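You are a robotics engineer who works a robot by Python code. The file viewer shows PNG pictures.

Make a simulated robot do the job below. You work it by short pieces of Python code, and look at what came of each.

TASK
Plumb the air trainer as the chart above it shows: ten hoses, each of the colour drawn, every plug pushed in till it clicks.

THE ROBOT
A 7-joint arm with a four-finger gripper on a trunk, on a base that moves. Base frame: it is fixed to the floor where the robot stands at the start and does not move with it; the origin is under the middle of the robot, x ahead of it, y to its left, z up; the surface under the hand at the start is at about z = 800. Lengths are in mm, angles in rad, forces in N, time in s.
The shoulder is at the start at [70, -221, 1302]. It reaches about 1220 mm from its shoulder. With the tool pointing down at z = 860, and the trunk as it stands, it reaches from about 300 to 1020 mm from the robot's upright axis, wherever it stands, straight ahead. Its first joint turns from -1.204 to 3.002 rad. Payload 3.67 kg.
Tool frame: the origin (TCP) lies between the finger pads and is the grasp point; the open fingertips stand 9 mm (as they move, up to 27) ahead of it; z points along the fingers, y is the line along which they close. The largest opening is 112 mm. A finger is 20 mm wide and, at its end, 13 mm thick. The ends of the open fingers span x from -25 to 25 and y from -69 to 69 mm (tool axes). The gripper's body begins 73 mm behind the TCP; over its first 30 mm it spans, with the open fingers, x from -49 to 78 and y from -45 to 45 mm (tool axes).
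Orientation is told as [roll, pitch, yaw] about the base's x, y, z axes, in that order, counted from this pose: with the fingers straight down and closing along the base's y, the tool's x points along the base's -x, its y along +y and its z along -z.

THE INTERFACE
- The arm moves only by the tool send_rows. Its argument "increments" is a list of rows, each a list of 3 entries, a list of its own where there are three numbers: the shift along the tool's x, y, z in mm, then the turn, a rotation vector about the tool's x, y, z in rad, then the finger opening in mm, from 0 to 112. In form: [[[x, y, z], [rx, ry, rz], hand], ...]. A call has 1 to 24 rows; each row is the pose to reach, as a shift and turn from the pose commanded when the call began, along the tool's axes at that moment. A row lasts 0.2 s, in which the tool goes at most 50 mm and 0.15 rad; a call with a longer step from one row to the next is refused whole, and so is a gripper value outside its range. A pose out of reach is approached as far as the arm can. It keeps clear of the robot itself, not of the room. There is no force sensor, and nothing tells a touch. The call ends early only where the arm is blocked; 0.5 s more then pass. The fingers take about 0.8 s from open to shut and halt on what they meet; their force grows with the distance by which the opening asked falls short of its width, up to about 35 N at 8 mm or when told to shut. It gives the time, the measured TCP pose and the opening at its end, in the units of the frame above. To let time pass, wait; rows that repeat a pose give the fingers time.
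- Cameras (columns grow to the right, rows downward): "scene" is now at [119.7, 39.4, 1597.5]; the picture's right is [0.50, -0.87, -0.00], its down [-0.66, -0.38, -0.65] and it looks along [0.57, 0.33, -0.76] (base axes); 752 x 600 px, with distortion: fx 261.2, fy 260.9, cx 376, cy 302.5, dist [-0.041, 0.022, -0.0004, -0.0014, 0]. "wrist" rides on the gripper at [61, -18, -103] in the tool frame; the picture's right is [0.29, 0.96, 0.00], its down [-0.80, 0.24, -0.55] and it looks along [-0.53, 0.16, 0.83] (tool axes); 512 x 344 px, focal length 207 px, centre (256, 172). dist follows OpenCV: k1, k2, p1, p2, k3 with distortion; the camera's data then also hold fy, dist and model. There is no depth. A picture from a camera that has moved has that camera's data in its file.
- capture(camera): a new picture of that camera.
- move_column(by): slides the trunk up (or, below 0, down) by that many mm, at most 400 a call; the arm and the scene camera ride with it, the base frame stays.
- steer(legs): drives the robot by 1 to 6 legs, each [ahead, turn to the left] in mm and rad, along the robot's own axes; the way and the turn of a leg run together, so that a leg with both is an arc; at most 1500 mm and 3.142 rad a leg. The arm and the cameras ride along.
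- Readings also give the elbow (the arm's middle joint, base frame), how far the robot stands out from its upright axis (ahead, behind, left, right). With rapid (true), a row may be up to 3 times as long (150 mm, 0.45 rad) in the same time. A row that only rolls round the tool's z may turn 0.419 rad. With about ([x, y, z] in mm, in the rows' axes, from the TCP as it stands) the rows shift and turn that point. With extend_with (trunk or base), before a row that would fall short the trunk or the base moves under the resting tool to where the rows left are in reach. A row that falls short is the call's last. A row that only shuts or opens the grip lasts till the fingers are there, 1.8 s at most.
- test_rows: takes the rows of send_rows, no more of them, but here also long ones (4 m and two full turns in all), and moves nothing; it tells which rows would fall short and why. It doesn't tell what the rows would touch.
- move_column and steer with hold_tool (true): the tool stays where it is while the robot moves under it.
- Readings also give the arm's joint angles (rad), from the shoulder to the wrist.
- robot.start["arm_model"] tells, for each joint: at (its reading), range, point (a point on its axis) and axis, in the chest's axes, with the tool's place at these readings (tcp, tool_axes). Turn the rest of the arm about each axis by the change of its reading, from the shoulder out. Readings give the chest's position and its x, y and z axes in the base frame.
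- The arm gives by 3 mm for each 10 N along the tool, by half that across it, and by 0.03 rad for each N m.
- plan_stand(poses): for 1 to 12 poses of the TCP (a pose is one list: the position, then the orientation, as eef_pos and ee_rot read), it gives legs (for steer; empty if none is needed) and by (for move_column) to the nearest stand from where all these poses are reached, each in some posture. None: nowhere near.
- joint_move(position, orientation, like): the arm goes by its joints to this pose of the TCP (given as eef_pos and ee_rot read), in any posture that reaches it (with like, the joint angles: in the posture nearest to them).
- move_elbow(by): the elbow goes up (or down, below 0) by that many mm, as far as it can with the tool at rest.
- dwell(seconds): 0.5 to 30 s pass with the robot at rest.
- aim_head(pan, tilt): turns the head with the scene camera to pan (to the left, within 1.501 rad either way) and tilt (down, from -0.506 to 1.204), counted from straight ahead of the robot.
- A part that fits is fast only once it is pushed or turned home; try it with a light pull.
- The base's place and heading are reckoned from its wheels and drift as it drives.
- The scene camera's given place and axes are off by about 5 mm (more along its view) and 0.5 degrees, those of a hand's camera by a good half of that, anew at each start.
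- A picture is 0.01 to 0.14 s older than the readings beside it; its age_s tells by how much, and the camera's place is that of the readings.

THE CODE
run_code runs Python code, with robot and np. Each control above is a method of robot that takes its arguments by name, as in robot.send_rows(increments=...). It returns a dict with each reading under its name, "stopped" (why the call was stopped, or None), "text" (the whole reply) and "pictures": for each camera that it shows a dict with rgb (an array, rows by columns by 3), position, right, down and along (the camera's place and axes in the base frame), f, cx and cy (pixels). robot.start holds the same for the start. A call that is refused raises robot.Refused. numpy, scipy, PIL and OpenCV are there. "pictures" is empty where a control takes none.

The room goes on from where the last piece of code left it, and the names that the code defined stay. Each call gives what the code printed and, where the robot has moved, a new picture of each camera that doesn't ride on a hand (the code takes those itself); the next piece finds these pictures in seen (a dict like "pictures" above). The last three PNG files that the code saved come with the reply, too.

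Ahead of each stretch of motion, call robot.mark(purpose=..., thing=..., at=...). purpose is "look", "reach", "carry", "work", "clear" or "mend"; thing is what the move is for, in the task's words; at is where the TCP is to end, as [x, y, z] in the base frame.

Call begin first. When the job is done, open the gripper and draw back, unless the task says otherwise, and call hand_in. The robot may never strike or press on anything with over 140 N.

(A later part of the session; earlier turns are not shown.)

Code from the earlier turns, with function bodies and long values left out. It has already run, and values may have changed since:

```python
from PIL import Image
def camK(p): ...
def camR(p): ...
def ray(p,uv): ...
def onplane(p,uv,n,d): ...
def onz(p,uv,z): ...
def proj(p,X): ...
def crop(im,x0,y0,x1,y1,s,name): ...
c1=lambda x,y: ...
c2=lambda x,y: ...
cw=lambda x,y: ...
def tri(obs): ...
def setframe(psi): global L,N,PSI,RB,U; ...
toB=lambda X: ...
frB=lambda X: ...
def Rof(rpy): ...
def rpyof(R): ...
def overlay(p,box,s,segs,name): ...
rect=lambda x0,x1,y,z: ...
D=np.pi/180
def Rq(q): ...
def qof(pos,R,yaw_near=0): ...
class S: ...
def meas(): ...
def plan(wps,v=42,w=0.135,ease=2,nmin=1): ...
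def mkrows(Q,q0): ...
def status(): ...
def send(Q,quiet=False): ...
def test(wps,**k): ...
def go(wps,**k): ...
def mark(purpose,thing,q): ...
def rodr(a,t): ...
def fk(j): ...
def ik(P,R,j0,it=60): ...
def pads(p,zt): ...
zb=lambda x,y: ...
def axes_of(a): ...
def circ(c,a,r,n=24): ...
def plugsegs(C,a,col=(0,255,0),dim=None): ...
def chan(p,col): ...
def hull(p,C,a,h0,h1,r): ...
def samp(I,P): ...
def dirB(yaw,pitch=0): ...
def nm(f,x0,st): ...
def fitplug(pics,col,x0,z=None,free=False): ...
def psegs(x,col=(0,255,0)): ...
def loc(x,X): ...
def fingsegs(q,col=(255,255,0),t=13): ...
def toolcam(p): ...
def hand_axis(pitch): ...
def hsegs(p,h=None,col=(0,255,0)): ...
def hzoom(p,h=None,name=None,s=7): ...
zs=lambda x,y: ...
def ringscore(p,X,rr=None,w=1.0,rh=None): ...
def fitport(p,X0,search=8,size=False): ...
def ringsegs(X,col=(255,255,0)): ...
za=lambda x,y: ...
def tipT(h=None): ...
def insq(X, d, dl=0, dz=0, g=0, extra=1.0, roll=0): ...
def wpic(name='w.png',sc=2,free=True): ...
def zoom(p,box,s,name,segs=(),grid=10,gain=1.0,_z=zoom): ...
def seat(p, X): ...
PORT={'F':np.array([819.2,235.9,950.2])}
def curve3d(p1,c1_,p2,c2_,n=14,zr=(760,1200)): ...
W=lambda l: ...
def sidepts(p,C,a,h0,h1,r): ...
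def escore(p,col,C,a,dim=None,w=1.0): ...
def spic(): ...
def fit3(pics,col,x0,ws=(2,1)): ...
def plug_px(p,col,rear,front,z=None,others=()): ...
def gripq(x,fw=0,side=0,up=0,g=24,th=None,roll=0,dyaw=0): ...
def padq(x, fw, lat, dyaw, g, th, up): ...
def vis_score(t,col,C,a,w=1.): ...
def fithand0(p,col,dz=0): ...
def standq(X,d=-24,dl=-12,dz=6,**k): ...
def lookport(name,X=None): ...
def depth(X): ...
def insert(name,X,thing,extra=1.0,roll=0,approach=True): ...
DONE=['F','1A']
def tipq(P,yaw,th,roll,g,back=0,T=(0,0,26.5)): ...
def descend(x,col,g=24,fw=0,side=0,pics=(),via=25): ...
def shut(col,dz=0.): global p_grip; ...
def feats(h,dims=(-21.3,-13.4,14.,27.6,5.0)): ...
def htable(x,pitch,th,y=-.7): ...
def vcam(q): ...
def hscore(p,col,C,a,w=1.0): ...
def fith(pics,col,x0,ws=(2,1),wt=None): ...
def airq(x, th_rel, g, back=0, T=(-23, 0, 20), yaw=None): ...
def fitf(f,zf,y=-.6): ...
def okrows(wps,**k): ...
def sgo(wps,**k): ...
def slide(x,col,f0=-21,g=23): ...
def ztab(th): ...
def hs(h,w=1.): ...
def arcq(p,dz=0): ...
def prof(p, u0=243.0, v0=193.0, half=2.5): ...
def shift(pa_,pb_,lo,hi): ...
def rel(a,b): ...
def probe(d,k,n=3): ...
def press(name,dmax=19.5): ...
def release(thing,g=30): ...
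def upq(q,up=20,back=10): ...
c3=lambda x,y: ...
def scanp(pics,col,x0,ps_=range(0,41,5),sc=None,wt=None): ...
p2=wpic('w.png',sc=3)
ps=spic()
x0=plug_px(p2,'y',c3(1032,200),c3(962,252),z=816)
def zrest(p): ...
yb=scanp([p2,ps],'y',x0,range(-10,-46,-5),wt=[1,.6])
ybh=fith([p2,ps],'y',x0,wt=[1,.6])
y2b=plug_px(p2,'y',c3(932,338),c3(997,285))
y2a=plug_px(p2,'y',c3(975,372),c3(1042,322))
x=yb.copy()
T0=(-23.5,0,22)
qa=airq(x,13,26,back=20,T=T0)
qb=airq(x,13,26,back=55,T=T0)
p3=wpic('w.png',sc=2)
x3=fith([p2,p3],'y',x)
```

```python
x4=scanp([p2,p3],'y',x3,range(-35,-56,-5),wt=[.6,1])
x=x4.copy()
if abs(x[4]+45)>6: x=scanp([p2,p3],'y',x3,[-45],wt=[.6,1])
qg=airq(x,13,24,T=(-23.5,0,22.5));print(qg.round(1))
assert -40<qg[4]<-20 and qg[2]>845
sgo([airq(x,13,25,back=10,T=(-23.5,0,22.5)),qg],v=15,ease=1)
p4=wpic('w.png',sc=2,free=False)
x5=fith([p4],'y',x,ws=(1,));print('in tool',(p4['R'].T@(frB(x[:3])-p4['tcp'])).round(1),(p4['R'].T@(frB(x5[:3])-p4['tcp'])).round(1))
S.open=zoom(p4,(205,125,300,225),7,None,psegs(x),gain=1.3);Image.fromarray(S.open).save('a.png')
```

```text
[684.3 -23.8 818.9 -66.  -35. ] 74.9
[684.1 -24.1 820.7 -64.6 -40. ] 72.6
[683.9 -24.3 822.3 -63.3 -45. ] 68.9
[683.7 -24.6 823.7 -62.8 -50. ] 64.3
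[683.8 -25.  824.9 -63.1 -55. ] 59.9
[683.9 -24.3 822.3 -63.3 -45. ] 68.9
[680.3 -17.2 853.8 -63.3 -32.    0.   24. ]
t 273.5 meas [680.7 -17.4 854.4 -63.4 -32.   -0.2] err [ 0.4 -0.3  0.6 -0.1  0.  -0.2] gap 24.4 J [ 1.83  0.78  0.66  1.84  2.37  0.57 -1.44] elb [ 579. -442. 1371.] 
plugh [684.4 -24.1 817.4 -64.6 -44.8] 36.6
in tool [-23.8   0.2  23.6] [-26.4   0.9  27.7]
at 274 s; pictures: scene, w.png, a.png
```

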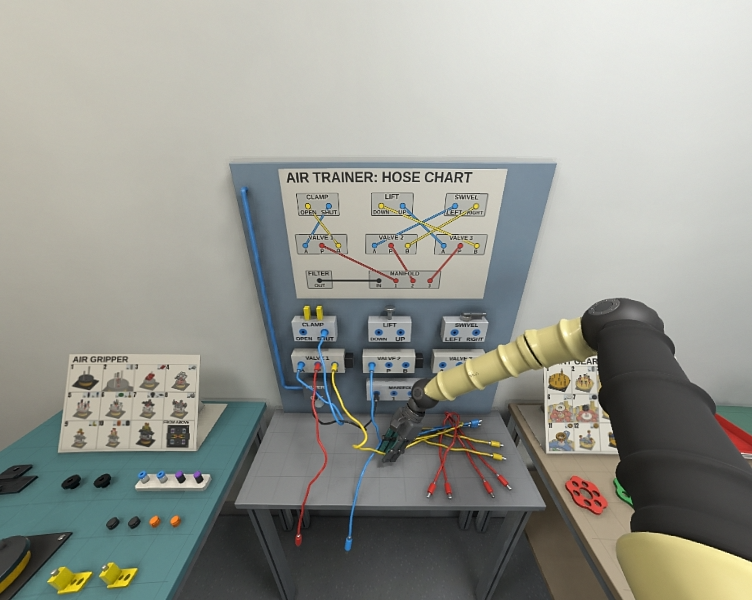

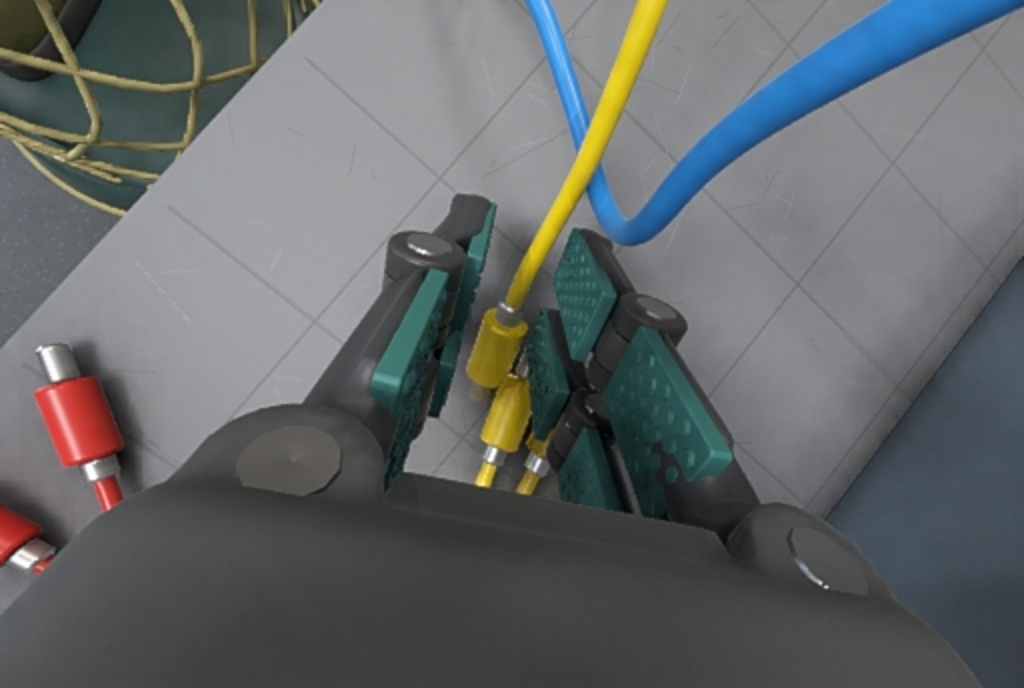

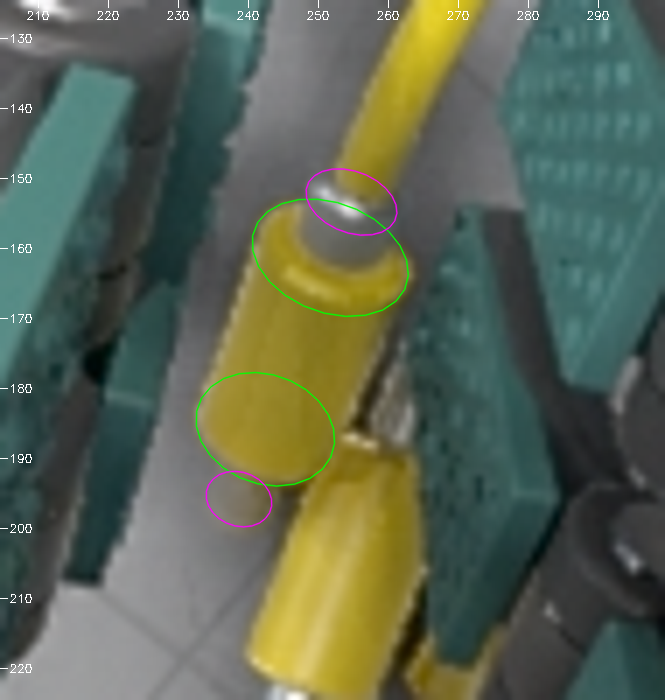

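```python
qg=airq(x,13,24,T=(-23.5,0,20.7));send([qg],quiet=True)
send([np.r_[S.q,0]]);p_grip=wpic(None,free=False);S.col='y'
print((p_grip['R'].T@(frB(x[:3])-p_grip['tcp'])).round(1))
zoom(p_grip,(220,140,280,215),11,'a.png',gain=1.4);
```

```text
t 274.7 meas [678.8 -16.  854.5 -63.4 -32.   -0.1] err [-1.   0.3  2.2 -0.1 -0.  -0.1] gap 16.1 J [ 1.83  0.78  0.66  1.84  2.37  0.56 -1.44] elb [ 582. -439. 1369.] 
[-25.6   1.4  22. ]
at 275 s; pictures: scene, a.png
```

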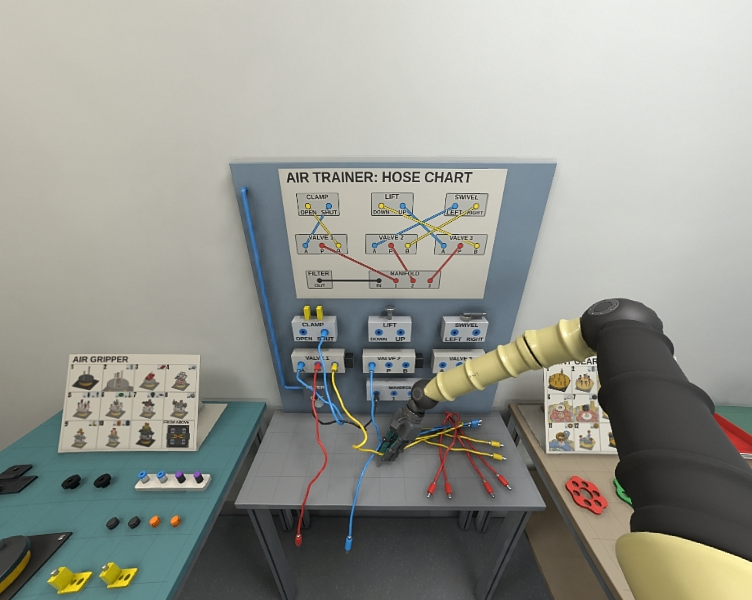

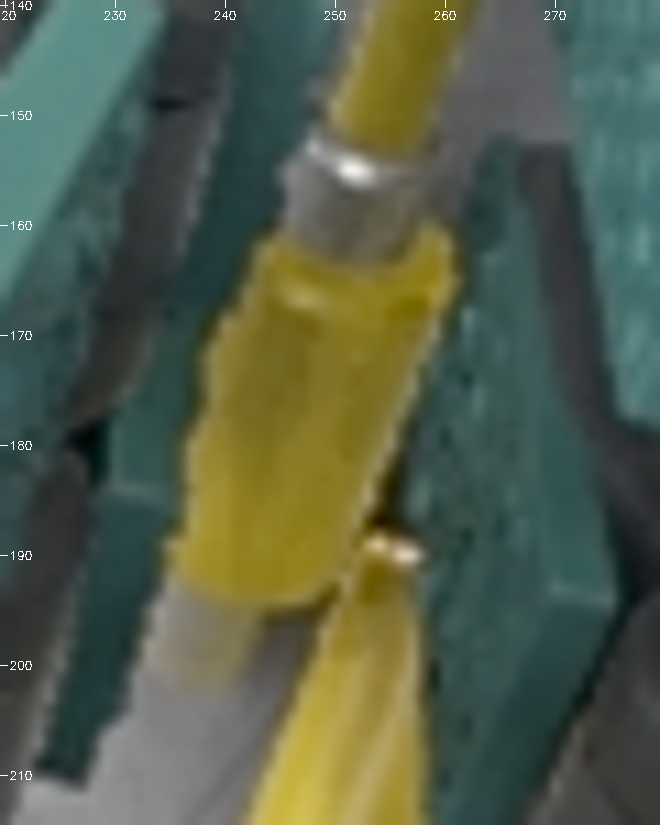

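```python
fitf([155,164,168.8,194.6,202.5],lambda x,p:23.0)
X=PORT['C_OPEN'];qs=standq(X);print(qs.round(1))
W=[(680,-22,885,-62,-30,0,0),(670,-40,980,-45,-15,0,0),(640,-20,1110,-25,0,0,0),(635,90,1225,-8,8,0,0),(680,205,1245,0,qs[4],0,0),qs]
mark('carry','yellow hose plug to clamp OPEN',qs)
sgo(W)
p,X2,X3=lookport('C_OPEN')
```

```text
hand [-23.5  -0.6  23.    5.8] [ 0.3  0.2 -0.6  0.1 -0.1] tip [-51.4  -0.6  25.8]
[ 741.   235.8 1225.7    0.3    6.8    0.     0. ]
t 279.0 meas [ 740.3  235.8 1224.9    0.4    7.    -0.4] err [-0.7  0.  -0.8  0.1  0.2 -0.4] gap 16.1 J [ 2.29  0.22  0.86  1.61  2.2   1.11 -1.87] elb [ 538. -175. 1619.] 
C_OPEN prior [ 819.1  247.5 1200.2] on face [ 819.1  248.2 1199.4] on row [ 818.2  248.1 1200.2] score 96
hand shift [ 0.3 -0.2  0.1] 31
at 279 s; pictures: scene, w.png, a.png
```

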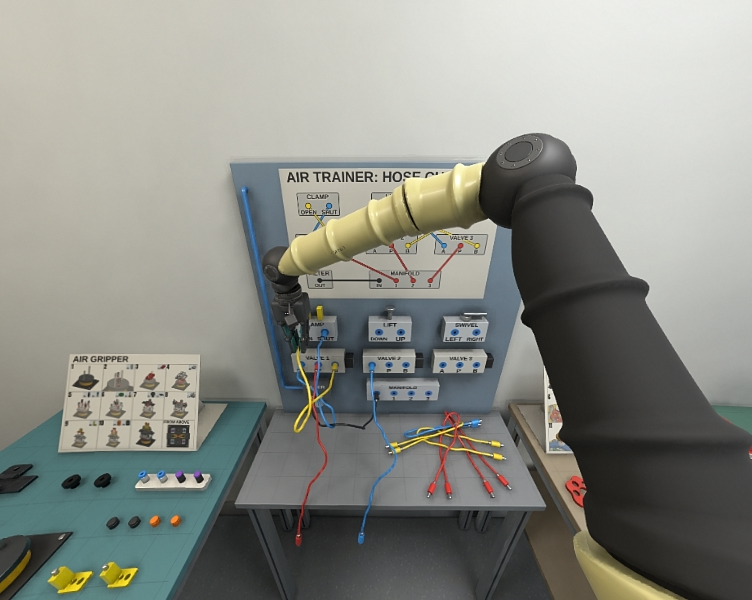

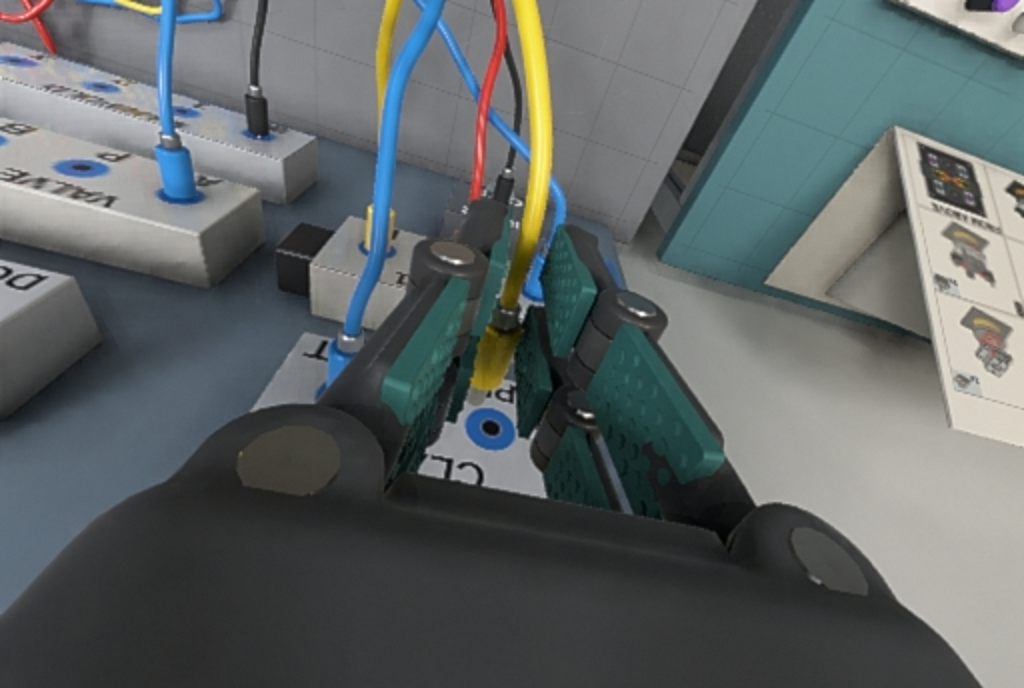

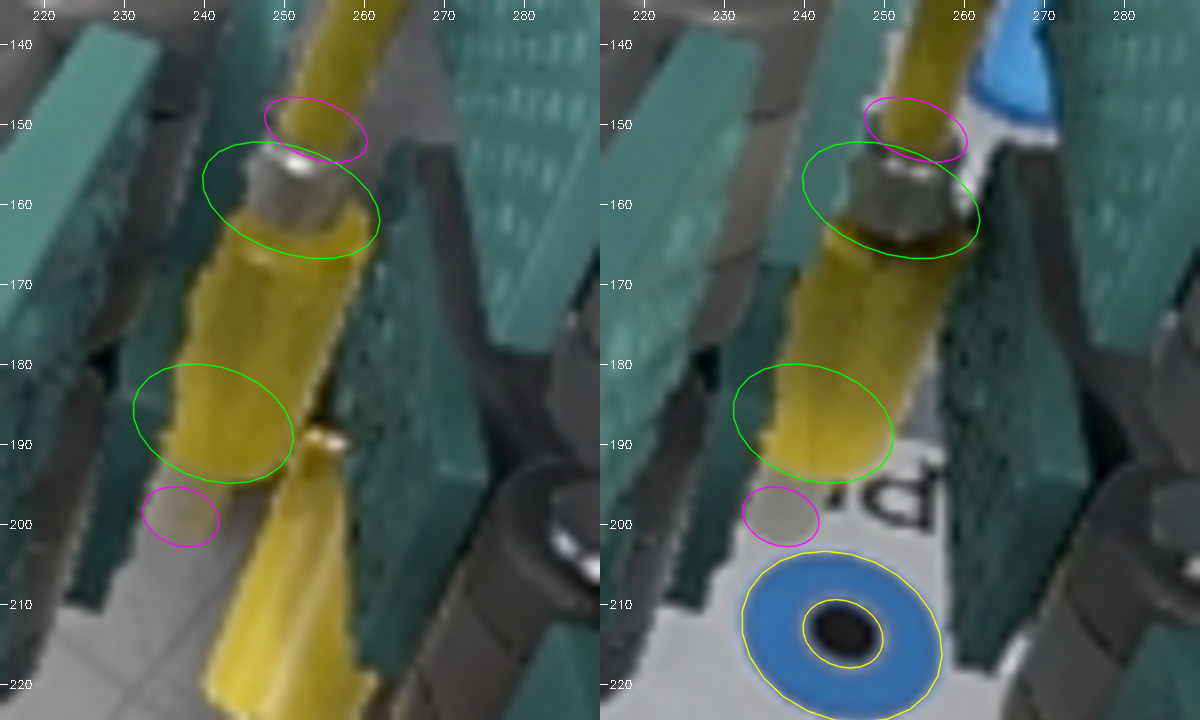

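```python
fitf([155,164,168.8,194.6,202.5],lambda x,p:23.6)
ok=insert('C_OPEN',np.array([818.8,248.0,1199.9]),'yellow hose plug into clamp OPEN',extra=1.8)
```

```text
hand [-24.   -0.6  23.6   5.6] [ 0.3  0.2 -0.6  0.1 -0.1] tip [-51.9  -0.6  26.3]
entry: tip at [ 3.4  1.  -0.1]
pressed: tip at [16.3  0.7 -0.4] seat 13.6 gap px 4.9 tilt err -0.6
more: tip at [16.2  0.7 -0.5] moved px -0.1 gap px 4.9
pulled to 14.4 : tip at [14.4  0.8 -0.8] moved px 0.4 in hand px 0.1
HOLDS port est [ 821.6  248.7 1199.3]
at 285 s; pictures: scene, a.png
```

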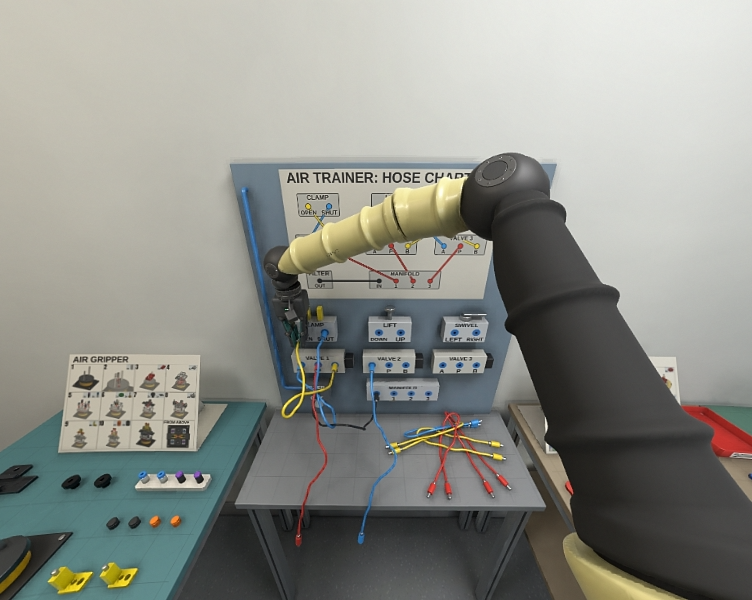

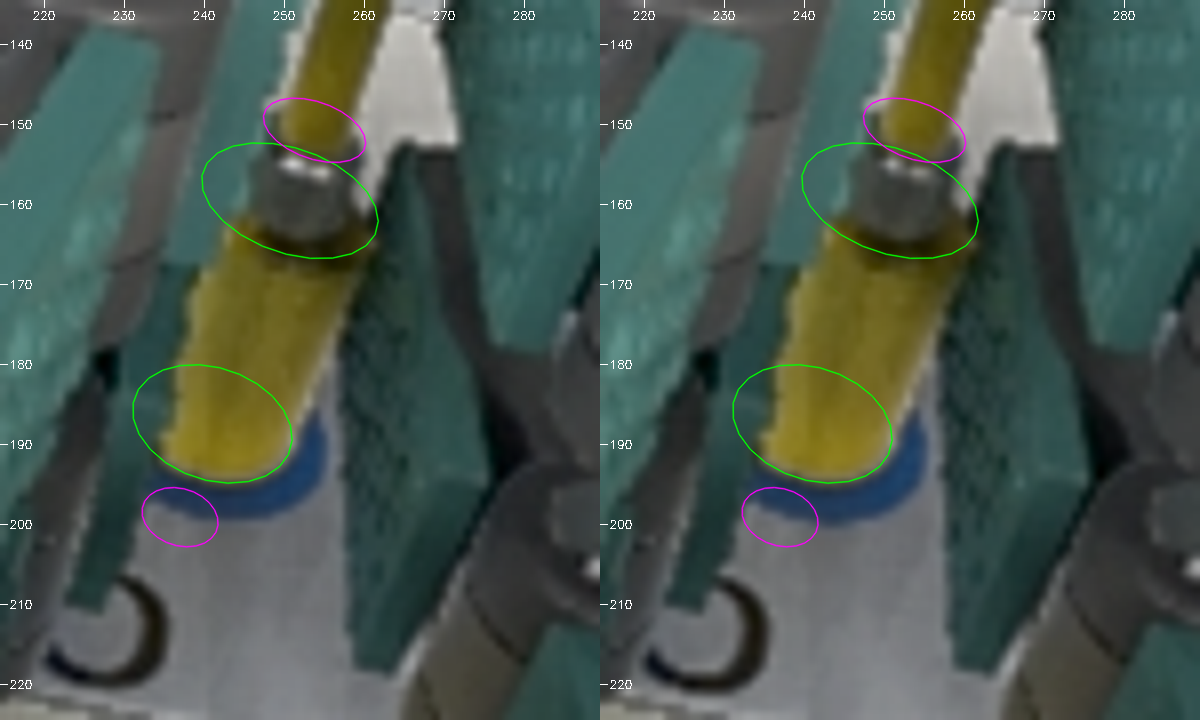

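```python
DONE.append('C_OPEN') if isinstance(DONE,list) else DONE.add('C_OPEN')
P=[spic() for _ in range(6)];ps=P[0];ps['rgb']=np.mean([p['rgb'] for p in P],0).astype(np.uint8)
zoom(ps,(380,400,520,505),10,'s.png',gain=1.15)
# earlier hand pictures that cover the heap
Xc=frB([770,-230,805]);L=[]
for p in S.pics:
    d=Xc-p['position'];
    if d@p['along']>0:
        u=proj(p,Xc)
        if 20<u[0]<490 and 10<u[1]<240: L.append((p['id'],u.round(),round(np.linalg.norm(d)),p['q'][:4].round()))
for l in L: print(l)
```

```text
(0, array([291., 200.]), 403, array([ 572., -298., 1000.,  -16.]))
(1, array([54., 54.]), 391, array([ 600.,  -40., 1001.,   35.]))
(37, array([53., 27.]), 375, array([712.,  15., 985.,  -0.]))
(97, array([241., 200.]), 405, array([600., -85., 985., -55.]))
(98, array([241., 200.]), 405, array([600., -85., 985., -55.]))
(112, array([204., 179.]), 309, array([ 690., -110.,  935.,  -40.]))
(113, array([191., 173.]), 361, array([645., -17., 836., -44.]))
(114, array([206., 210.]), 304, array([680., -99., 915., -46.]))
at 285 s; pictures: s.png
```

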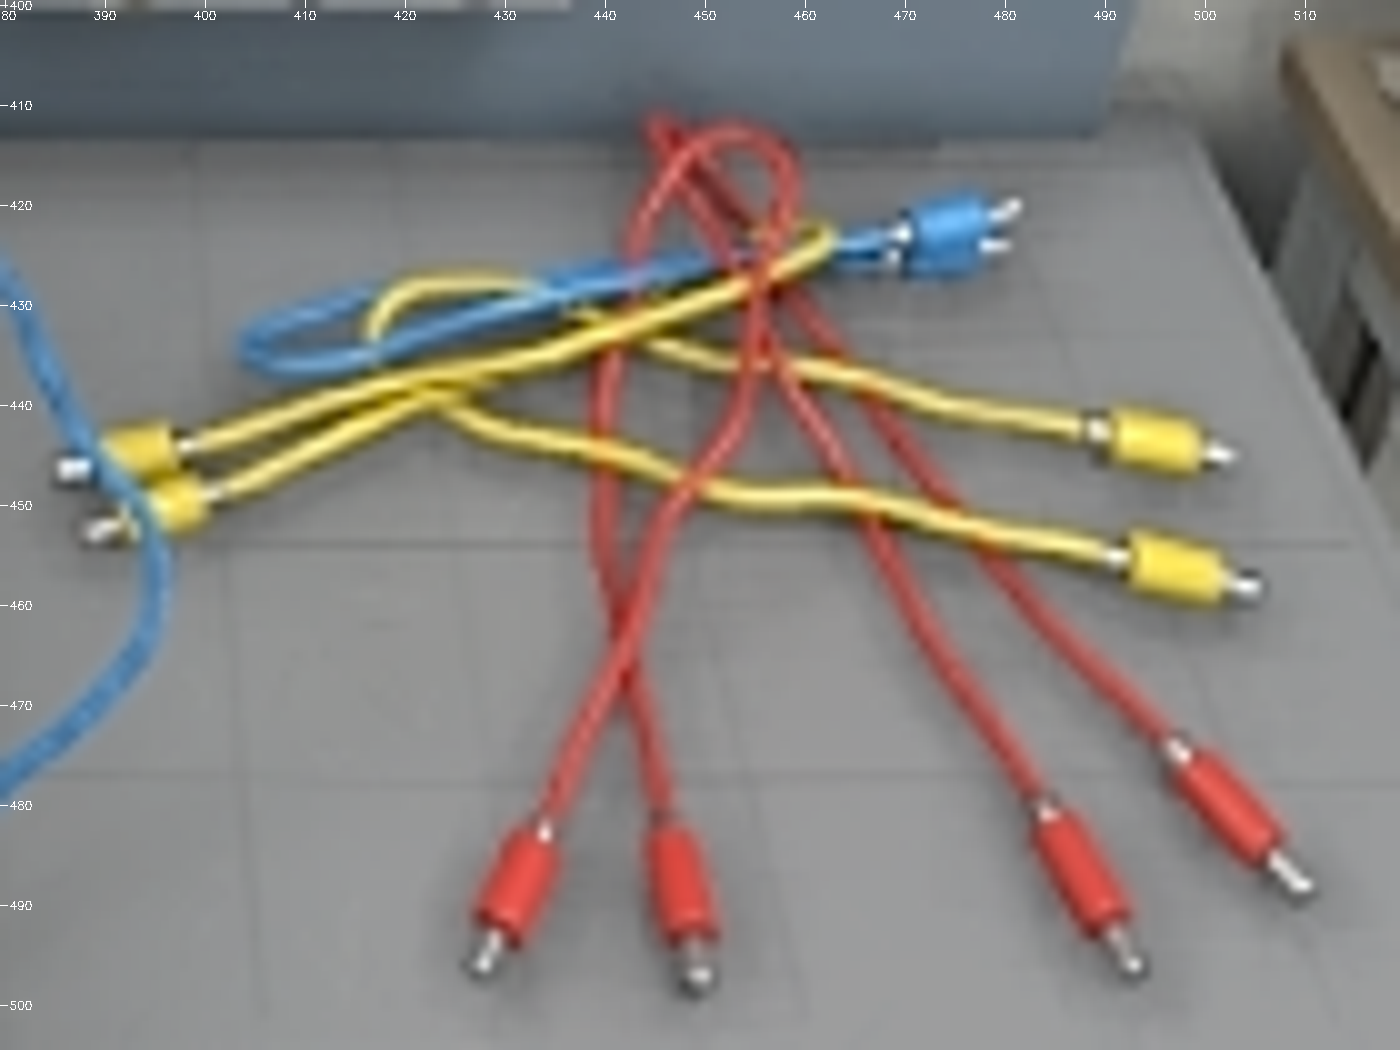

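```python
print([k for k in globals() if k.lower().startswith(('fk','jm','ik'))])
pa=S.pics[112];pc=S.pics[115];pd=S.pics[116]
y2a=fitplug([pa,S.pics[114]],'y',y2a[[0,1,3]]);y2b=fitplug([S.pics[114]],'y',y2b[[0,1,3]])
for nm_,pts in(('b',[(937,287),(905,316),(875,345),(835,392),(790,432)]),('a',[(975,325),(945,345),(918,365),(830,432),(770,465)])):
    print(nm_,[loc(y2a,onz(pa,c3(*u),807)).round(1)[:2] for u in pts])
for d in(-21,-14,0,14,28): print(d,loc(y2a,frB(y2b[:3])+dirB(y2b[3])*d).round(1))
zoom(S.pics[117],(215,170,300,260),9,'a.png',psegs(y2a)+psegs(y2b,(0,255,255)),gain=1.3)
print([k for k in S.r.keys()])
```

```text
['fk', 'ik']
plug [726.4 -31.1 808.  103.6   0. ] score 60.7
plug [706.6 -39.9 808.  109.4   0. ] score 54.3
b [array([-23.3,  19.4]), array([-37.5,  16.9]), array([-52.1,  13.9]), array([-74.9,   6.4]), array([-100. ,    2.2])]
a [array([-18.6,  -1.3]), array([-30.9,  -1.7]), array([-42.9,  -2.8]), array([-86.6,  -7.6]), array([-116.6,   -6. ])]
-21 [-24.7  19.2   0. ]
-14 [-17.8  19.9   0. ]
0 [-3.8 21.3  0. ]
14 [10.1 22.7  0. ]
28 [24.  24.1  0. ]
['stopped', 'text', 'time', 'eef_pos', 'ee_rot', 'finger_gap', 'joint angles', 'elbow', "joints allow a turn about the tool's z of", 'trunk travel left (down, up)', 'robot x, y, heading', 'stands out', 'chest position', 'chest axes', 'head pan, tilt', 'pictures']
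at 285 s; pictures: a.png
```

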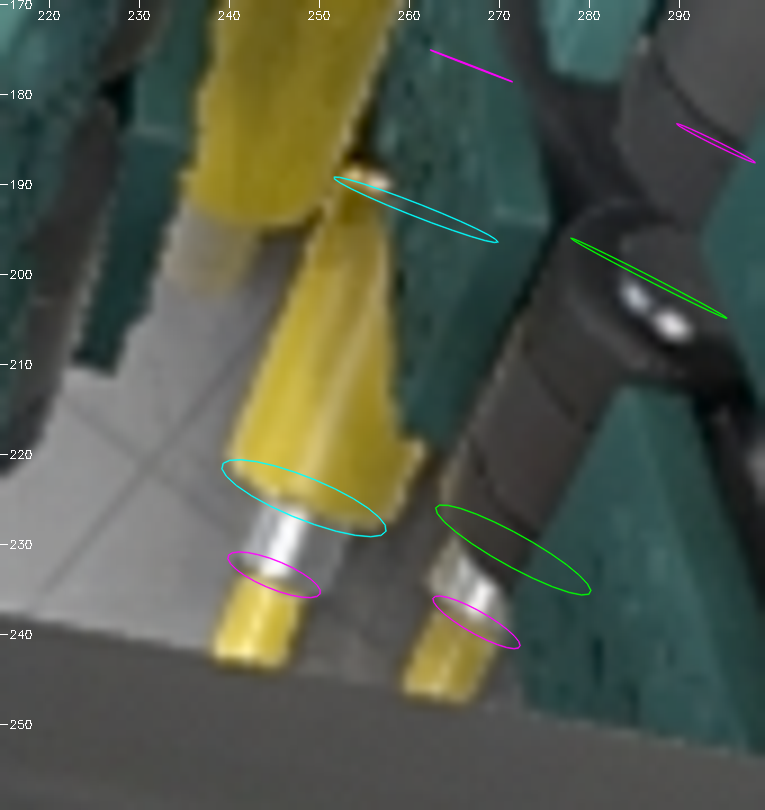

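```python
def chest():
    A=np.array(S.r['chest axes'],float);return np.array(S.r['chest position'],float),A.reshape(3,3).T
def fkB(j):
    c,A=chest();p,r,pts,_=fk(j);return c+A@p,A@r,(c+pts@A.T)
def ikq(q,j0):
    c,A=chest();j,e,m,_=ik(A.T@(frB(q[:3])-c),A.T@Rq(q),j0);return j,e,m.min()
jn=np.array(S.r['joint angles']);P_,R_,_=fkB(jn);print(qof(P_,R_).round(1),meas().round(1))
def jpath(j0,j1,n=9):
    for f in np.linspace(0,1,n):
        P_,R_,pts=fkB(j0+(j1-j0)*f);print(round(f,2),qof(P_,R_,50).round(),'wrist',toB(pts[5]).round())
qA=np.array([660,120,1290,0,5,0]);jA,e,m=ikq(qA,jn);print(jA.round(2),e,m)
qB=np.array([670,-110,1060,104,-5,0]);jB,e,m=ikq(qB,[2.29,0.11,-0.02,2.06,-0.61,-0.21,-1.0]);print(jB.round(2),e,m)
jpath(jA,jB)
```

```text
[ 777.6  249.3 1220.3    0.6    7.4   -0.3] [ 778.5  248.9 1218.6    0.6    7.3   -0.2]
[ 2.17  0.59  1.25  1.9   1.96  1.45 -1.67] 0.014024014719494337 0.558980722978607
[ 2.51  0.38  0.18  2.12 -0.95 -0.63 -0.79] 0.025576965543383984 0.3892529942399805
0.0 [ 660.  120. 1290.   -0.    5.    0.] wrist [ 641.  120. 1511.]
0.12 [ 739.  144. 1269.    1.   26.    6.] wrist [ 644.  119. 1468.]
0.25 [ 790.  169. 1268.   12.   43.   10.] wrist [ 648.  110. 1427.]
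0.38 [ 805.  195. 1266.   28.   56.    9.] wrist [ 652.   92. 1390.]
0.5 [ 785.  209. 1244.   46.   60.    3.] wrist [ 657.   67. 1357.]
0.62 [ 745.  192. 1197.   64.   53.   -3.] wrist [ 662.   35. 1329.]
0.75 [ 704.  132. 1134.   81.   39.   -6.] wrist [ 665.   -2. 1307.]
0.88 [ 676.   26. 1081.   95.   18.   -4.] wrist [ 666.  -45. 1290.]
1.0 [ 670. -110. 1060.  104.   -5.    0.] wrist [ 665.  -91. 1281.]
at 285 s; pictures: none, as the robot has not moved
```

```python
qA=np.array([610,-100,1120,30,8,0]);jA,e,m=ikq(qA,[2.3,.5,.4,2.05,2.0,.7,-2.]);print(jA.round(2),e,m)
qB=np.array([690,-110,985,104,-6,0]);jB,e,m=ikq(qB,[2.29,0.11,-0.02,2.06,-0.61,-0.21,-1.0]);print(jB.round(2),e,m)
jpath(jA,jB)
```

```text
[ 2.12  1.11  1.03  2.32  1.61  1.3  -2.25] 0.027157707602853194 0.1941439274448662
[ 2.37  0.28  0.12  2.06 -0.95 -0.48 -0.79] 0.016493428917502377 0.4550589378450818
0.0 [ 610. -100. 1120.   30.    8.   -0.] wrist [ 583. -115. 1339.]
0.12 [ 679.  -54. 1110.   29.   24.   -3.] wrist [ 594.  -89. 1312.]
0.25 [ 725.   -4. 1111.   33.   38.   -4.] wrist [ 604.  -69. 1284.]
0.38 [ 741.   46. 1110.   43.   48.   -4.] wrist [ 613.  -57. 1258.]
0.5 [ 730.   83. 1095.   56.   51.   -6.] wrist [ 623.  -51. 1235.]
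0.62 [ 703.   93. 1063.   72.   46.   -7.] wrist [ 635.  -52. 1216.]
0.75 [ 677.   62. 1021.   86.   34.   -6.] wrist [ 650.  -59. 1204.]
0.88 [669. -10. 987.  97.  16.  -3.] wrist [ 666.  -72. 1200.]
1.0 [ 690. -110.  985.  104.   -6.    0.] wrist [ 684.  -88. 1205.]
at 285 s; pictures: none, as the robot has not moved
```

```python
qA=np.array([700,200,1275,0,7,0]);jA,e,m=ikq(qA,jn);print(jA.round(2),e,m)
from scipy.optimize import least_squares as lsq
def straight(Pb,j0):
    def f(v):
        j=j0.copy();j[:4]=v;P_,R_,pts=fkB(j);return np.r_[toB(P_)-Pb,30*(v[1:3]-j0[1:3])]
    j=j0.copy();j[:4]=lsq(f,j0[:4]).x;return j
jM=straight(np.array([650,-110,1090.]),np.array([2.4,0.2,0.1,2.15,2.0,0.06,-2.6]));print(jM.round(2))
jpath(jA,jM,6);jpath(jM,jB,7)
```

```text
[ 2.11  0.43  1.25  1.73  1.92  1.42 -1.68] 0.012176795715250488 0.5862232051374965
[ 2.66  0.21 -0.04  2.32  2.    0.06 -2.6 ]
0.0 [ 700.  200. 1275.   -0.    7.    0.] wrist [ 673.  200. 1495.]
0.2 [ 687.  186. 1199.   12.    9.   -1.] wrist [ 652.  184. 1418.]
0.4 [ 681.  138. 1136.   23.   10.   -3.] wrist [ 641.  133. 1354.]
0.6 [ 675.   65. 1095.   31.   11.   -3.] wrist [ 633.   54. 1312.]
0.8 [ 667.  -22. 1080.   36.   13.   -3.] wrist [ 618.  -41. 1295.]
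1.0 [ 650. -110. 1090.   39.   18.   -4.] wrist [ 588. -141. 1300.]
0.0 [ 650. -110. 1090.   39.   18.   -4.] wrist [ 588. -141. 1300.]
0.17 [ 669.  -78. 1081.   50.   22.   -4.] wrist [ 606. -132. 1286.]
0.33 [ 669.  -50. 1067.   63.   23.   -2.] wrist [ 623. -122. 1271.]
0.5 [ 659.  -39. 1048.   75.   20.    0.] wrist [ 639. -113. 1256.]
0.67 [ 650.  -50. 1025.   86.   14.    2.] wrist [ 655. -104. 1239.]
0.83 [ 658.  -77. 1002.   96.    5.    3.] wrist [ 670.  -96. 1223.]
1.0 [ 690. -110.  985.  104.   -6.    0.] wrist [ 684.  -88. 1205.]
at 285 s; pictures: none, as the robot has not moved
```

```python
def at(x,fw,lat,z):
    c,s_=np.cos(x[3]*D),np.sin(x[3]*D);return np.array([x[0]+fw*c-lat*s_,x[1]+fw*s_+lat*c,z])
y2a[3]=y2a[3]%360-360;y2b[3]=y2b[3]%360-360
qh=tipq(at(y2a,-23,-4.5,840),y2a[3]+7,-9,0,14,T=(-25,0,26.5));print(qh.round(1))
q=release('yellow hose plug')
mark('reach','second yellow hose, plug',gripq(y2a))
W=[upq(q,up=30),(690,180,1290,-25,5,0,24),(625,20,1270,-90,0,0,20),(620,-120,1170,-165,0,0,16),(680,-140,1020,-228,-4,0,14),(qh[0]-3,qh[1]-12,qh[2]+45,qh[3]+3,-8,0,14),qh]
sgo(W,v=48,w=.145)
p1=wpic('w.png',sc=2)
```

```text
[ 743.4  -71.6  870.1 -249.4   -9.     0.    14. ]
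would fall short: row 17, 18, 19, 20, 21, 22, 23, 24 (row 17: joint 7 at its end (1 is at the shoulder); short by 5.0 mm and 1.885 rad; another posture of the arm reaches the last pose; with extend_with the robot looks for a place from which the rows are in reach)
Traceback (most recent call last):
  File "code135", line 9, in <module>
    sgo(W,v=48,w=.145)
    ~~~^^^^^^^^^^^^^^^
  File "code67", line 9, in sgo
    assert okrows(wps,**k),'out of reach'
           ~~~~~~^^^^^^^^^
AssertionError: out of reach
at 285 s; pictures: scene
```

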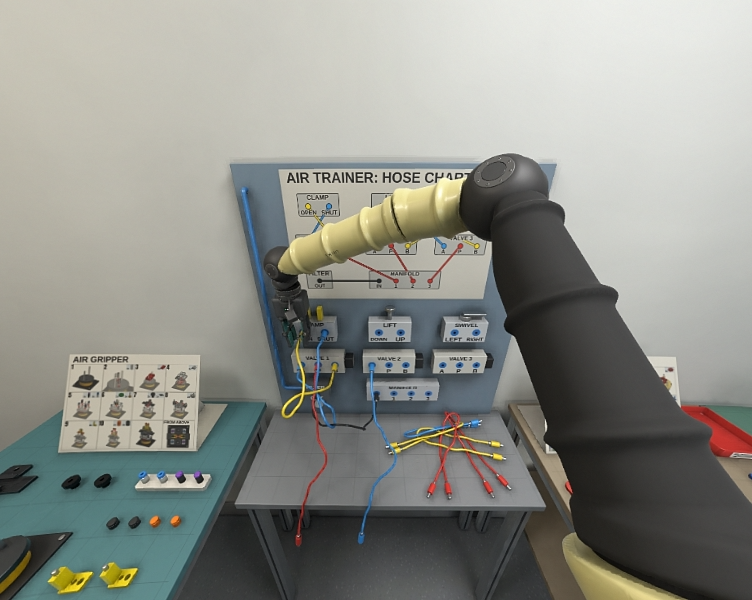

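```python
y2a[3]%=360;y2b[3]%=360
qh=tipq(at(y2a,-23,-4.5,840),y2a[3]+7,-9,0,14,T=(-25,0,26.5));print(qh.round(1))
W=[upq(q,up=30),(690,180,1290,0,5,0,24),(635,20,1260,10,0,0,20),(640,-120,1150,35,0,0,16),(690,-130,1020,80,-4,0,14),(qh[0]-3,qh[1]-12,qh[2]+45,qh[3]-3,-8,0,14),qh]
test(W,v=48,w=.145)
for y in(-100,-140,-180):
    test([upq(q,up=30),(690,180,1290,-25,5,0,24),(625,20,1270,-70,0,0,20),(620,-120,1170,y,0,0,16)],v=48,w=.145)
print(S.r["joints allow a turn about the tool's z of"])
```

```text
[743.4 -71.6 870.1 110.6  -9.    0.   14. ]
23 rows; would fall short: row 16, 17, 18, 19, 20, 21, 22, 23 (row 16: joint 7 at its end (1 is at the shoulder); short by 12.0 mm and 0.07 rad; another posture of the arm reaches the last pose; with extend_with the robot looks for a place from which the rows are in reach)
15 rows; every row is in reach
20 rows; every row is in reach
25 rows; would fall short: row 24 (row 24: joint 7 at its end (1 is at the shoulder); short by 1.0 mm and 1.937 rad; another posture of the arm reaches the last pose; with extend_with the robot looks for a place from which the rows are in reach)
[5.236, -1.222]
at 285 s; pictures: scene
```

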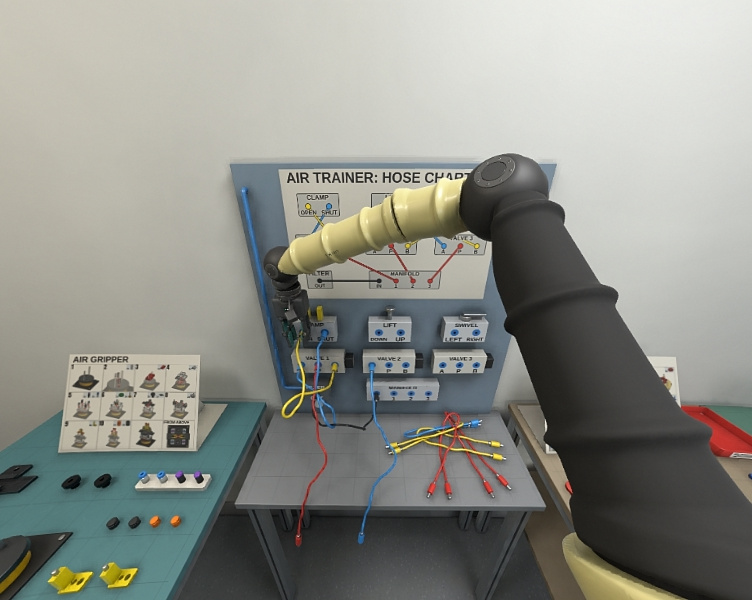

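```python
_mk=mkrows
def mkrows(Q,q0,_mk=_mk):
    rows=_mk(Q,q0);prev=np.zeros(3)
    for r in rows:
        v=np.array(r[1],float);a=np.linalg.norm(v)
        if a>1.5:
            v2=v*(a-2*np.pi)/a
            if np.linalg.norm(v2-prev)<np.linalg.norm(v-prev): v=v2;r[1]=v.round(5).tolist()
        prev=v
    return rows
y2a[3]=y2a[3]%360-360;y2b[3]=y2b[3]%360-360
qh=tipq(at(y2a,-23,-4.5,840),y2a[3]+7,-9,0,14,T=(-25,0,26.5));print(qh.round(1))
W=[upq(q,up=30),(690,180,1290,-25,5,0,24),(625,20,1270,-90,0,0,20),(620,-120,1170,-165,0,0,16),(680,-140,1020,-228,-4,0,14),(qh[0]-3,qh[1]-12,qh[2]+45,qh[3]+3,-8,0,14),qh]
test(W,v=48,w=.145)
```

```text
[ 743.4  -71.6  870.1 -249.4   -9.     0.    14. ]
34 rows; every row is in reach
at 285 s; pictures: scene
```

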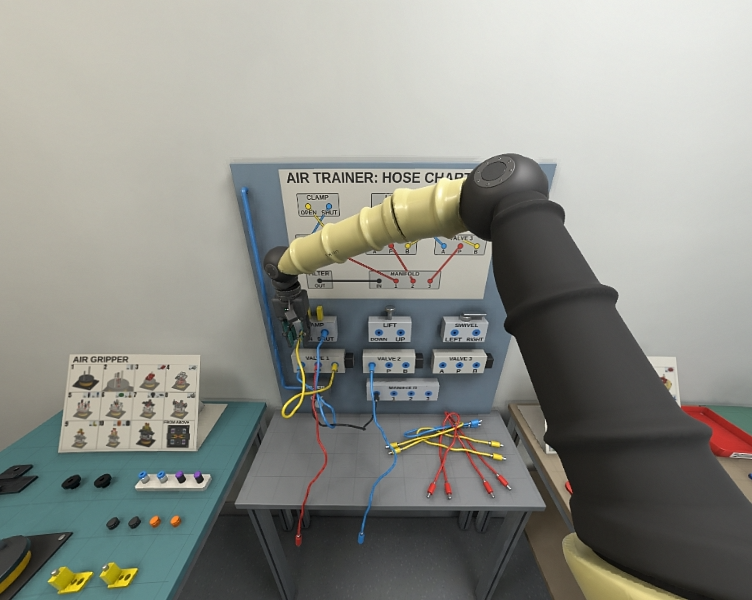

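```python
mark('reach','second yellow hose, plug',gripq(y2a))
go(W,v=48,w=.145)
p1=wpic('w.png',sc=2)
y2a=fitplug([p1],'y',y2a[[0,1,3]]);y2b=fitplug([p1],'y',y2b[[0,1,3]])
qd=tipq(at(y2a,-23,-4.5,802.5),y2a[3]+7,-9,0,14,T=(-25,0,26.5))
zoom(p1,(200,60,330,230),6,'a.png',psegs(y2a)+psegs(y2b,(0,255,255))+fingsegs(qd,(255,0,255)),gain=1.3);
```

```text
t 293.3 meas [ 743.   -73.5  868.6 -249.3   -8.9    0.2] err [-0.5 -1.9 -1.5  0.1  0.1  0.2] gap 15.0 J [2.12 0.04 0.03 1.85 2.46 0.32 2.09] elb [ 578.  -99. 1540.] 
plug [ 728.7  -33.7  808.  -257.5    0. ] score 43.8
plug [ 709.6  -42.1  808.  -249.2    0. ] score 20.8
at 293 s; pictures: scene, w.png, a.png
```

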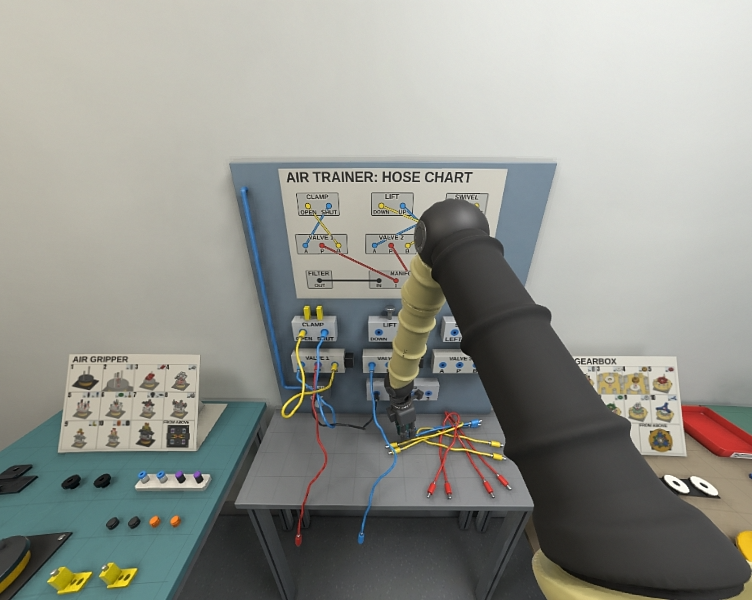

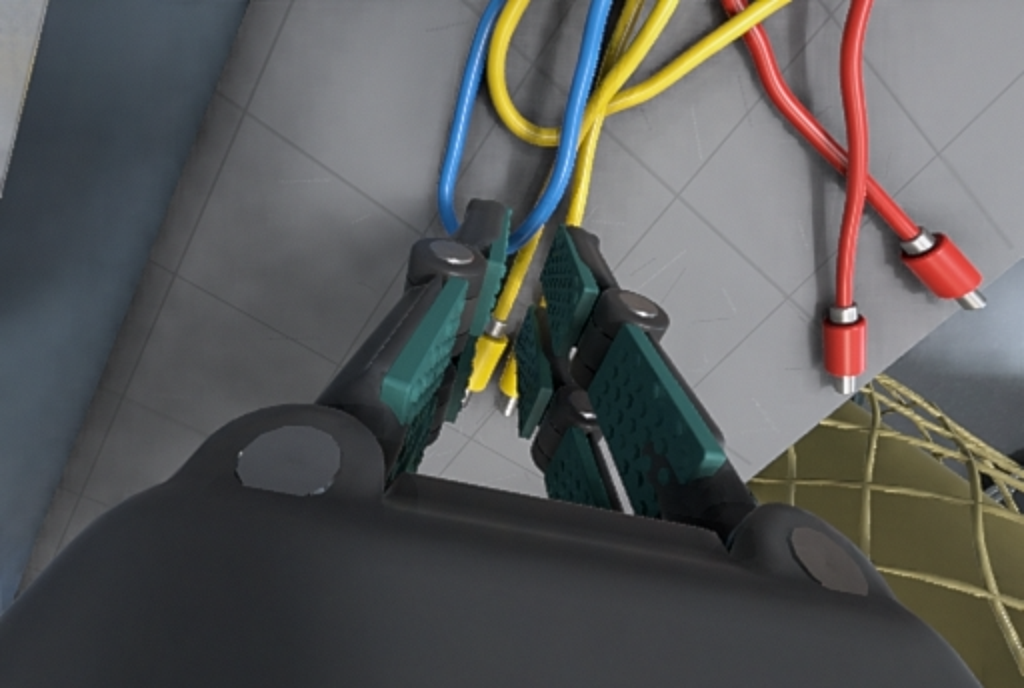

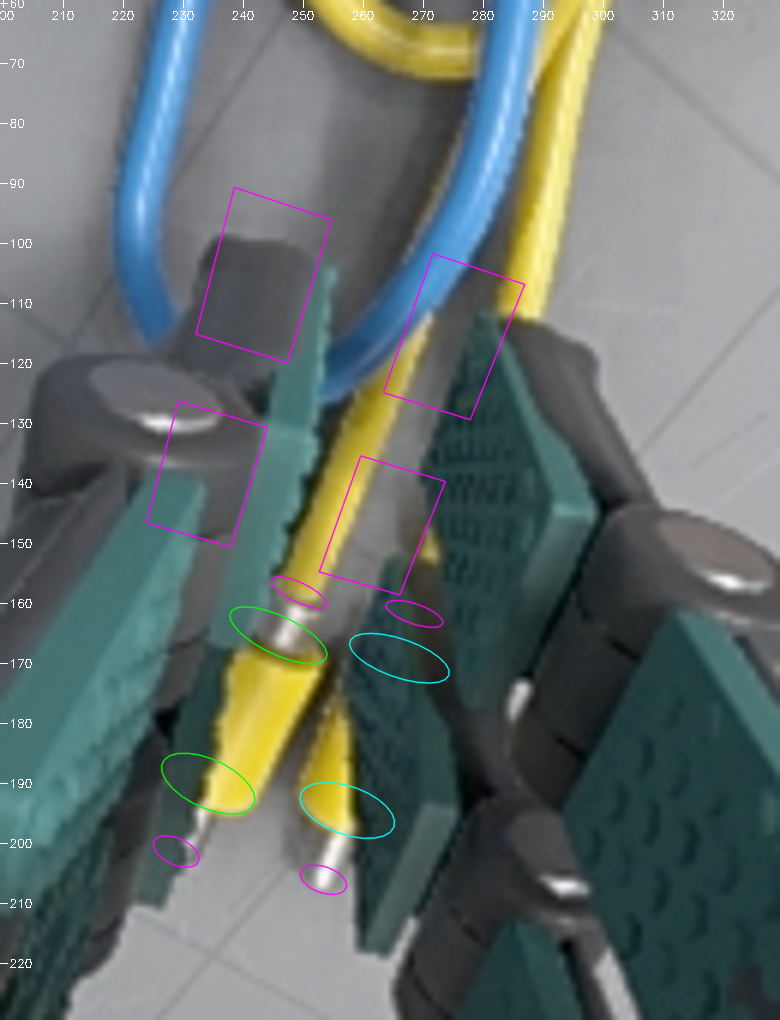

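```python
ps=spic()
cb=[cw(*u) for u in [(490,10),(462,100),(447,180),(452,222),(480,248),(510,248),(545,212),(570,140),(598,15)]]
cs=[(418,428.8),(412,430),(406,432),(404,434),(406,436),(410,436.6),(417,434.8),(425,432)]
C=curve3d(p1,cb,ps,cs,n=9,zr=(800,860));print(C.round(1))
for z in(805,815,825): print(z,[loc(y2a,onz(p1,u,z)).round()[:2] for u in cb[2:8]])
pa=S.pics[112];print(loc(y2a,onz(S.pics[100],cw(856,385),815)) if False else '')
for i in range(99,106): print(i,S.pics[i]['q'].round())
```

```text
[[ 801.8 -142.3  802.5    2.9]
 [ 796.6 -122.4  804.     0. ]
 [ 789.5 -101.2  806.5    0. ]
 [ 777.4  -80.   808.     0. ]
 [ 754.8  -80.2  824.5    0. ]
 [ 749.1 -103.1  829.     0. ]
 [ 759.1 -120.8  853.5    0. ]
 [ 763.8 -141.2  827.     0. ]
 [ 771.7 -157.3  824.5    1.9]]
805 [array([-65., -42.]), array([-51., -34.]), array([-46., -19.]), array([-51.,  -8.]), array([-70.,  -1.]), array([-98.,  -4.])]
815 [array([-66., -41.]), array([-52., -34.]), array([-48., -20.]), array([-53.,  -9.]), array([-71.,  -3.]), array([-97.,  -6.])]
825 [array([-67., -40.]), array([-54., -34.]), array([-50., -21.]), array([-54., -10.]), array([-71.,  -4.]), array([-96.,  -7.])]

99 [674. -96. 852. -55.   7.  -0.]
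100 [ 642. -108.  830.  -74.    7.   -0.]
101 [624. -47. 829. -74.   7.  -0.]
102 [649. -17. 849. -48.   7.  -0.]
103 [648. -18. 835. -41.   7.  -1.]
104 [648. -18. 835. -41.   7.  -1.]
105 [649. -19. 832. -41.   7.  -0.]
at 293 s; pictures: none, as the robot has not moved
```

```python
x=y2a.copy();FC=(-25,0,26.5)
f=lambda fw,c,z,th=-12,dy=5,g=14: tipq(at(x,fw,c,z),x[3]+dy,th,0,g,T=FC)
Q=list(plan([f(-24,22.5,822),f(-24,22.5,809)],v=22,ease=1))+[f(-24,22.5,804),f(-24,23,802.5),f(-24,29,802.5),f(-24,36,802.5),f(-24,37,803),f(-22,34,816,-9,4,16),f(-14,22,828,-3,2,20),gripq(x,fw=4,side=7,up=22,th=4,g=23),gripq(x,fw=8,up=20,g=23),gripq(x,fw=8,up=18,g=23)]
for q_ in Q: print(q_.round(1))
send(Q)
p2=wpic('w.png',sc=2)
y2a=fitplug([p2],'y',y2a[[0,1,3]])
zoom(p2,(200,60,330,230),6,'a.png',psegs(y2a)+fingsegs(gripq(y2a,fw=8,g=23),(255,0,255)),gain=1.3);
```

```text
[ 732.5  -75.2  867.4 -250.7  -10.3    0.    14. ]
[ 717.7  -80.1  851.9 -252.5  -12.     0.    14. ]
[ 717.7  -80.1  840.1 -252.5  -12.     0.    14. ]
[ 717.7  -80.1  835.1 -252.5  -12.     0.    14. ]
[ 717.2  -80.2  833.6 -252.5  -12.     0.    14. ]
[ 711.3  -81.5  833.6 -252.5  -12.     0.    14. ]
[ 704.5  -83.   833.6 -252.5  -12.     0.    14. ]
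[ 703.5  -83.3  834.1 -252.5  -12.     0.    14. ]
[ 706.1  -82.3  846.1 -253.5   -9.     0.    16. ]
[ 716.2  -75.   855.8 -255.5   -3.     0.    20. ]
[ 726.8  -57.4  850.2 -257.5    4.     0.    23. ]
[ 733.   -53.1  849.3 -257.5    7.     0.    23. ]
[ 733.   -53.1  847.3 -257.5    7.     0.    23. ]
t 296.4 meas [ 733.3  -52.9  847.4 -257.4    6.9    0.5] err [ 0.3  0.1  0.1  0.  -0.1  0.5] gap 23.2 J [2.06 0.32 0.2  1.83 2.44 0.33 2.1 ] elb [ 606. -234. 1505.] 
plug [ 727.2  -34.   808.  -258.9    0. ] score 44.5
at 296 s; pictures: scene, w.png, a.png
```

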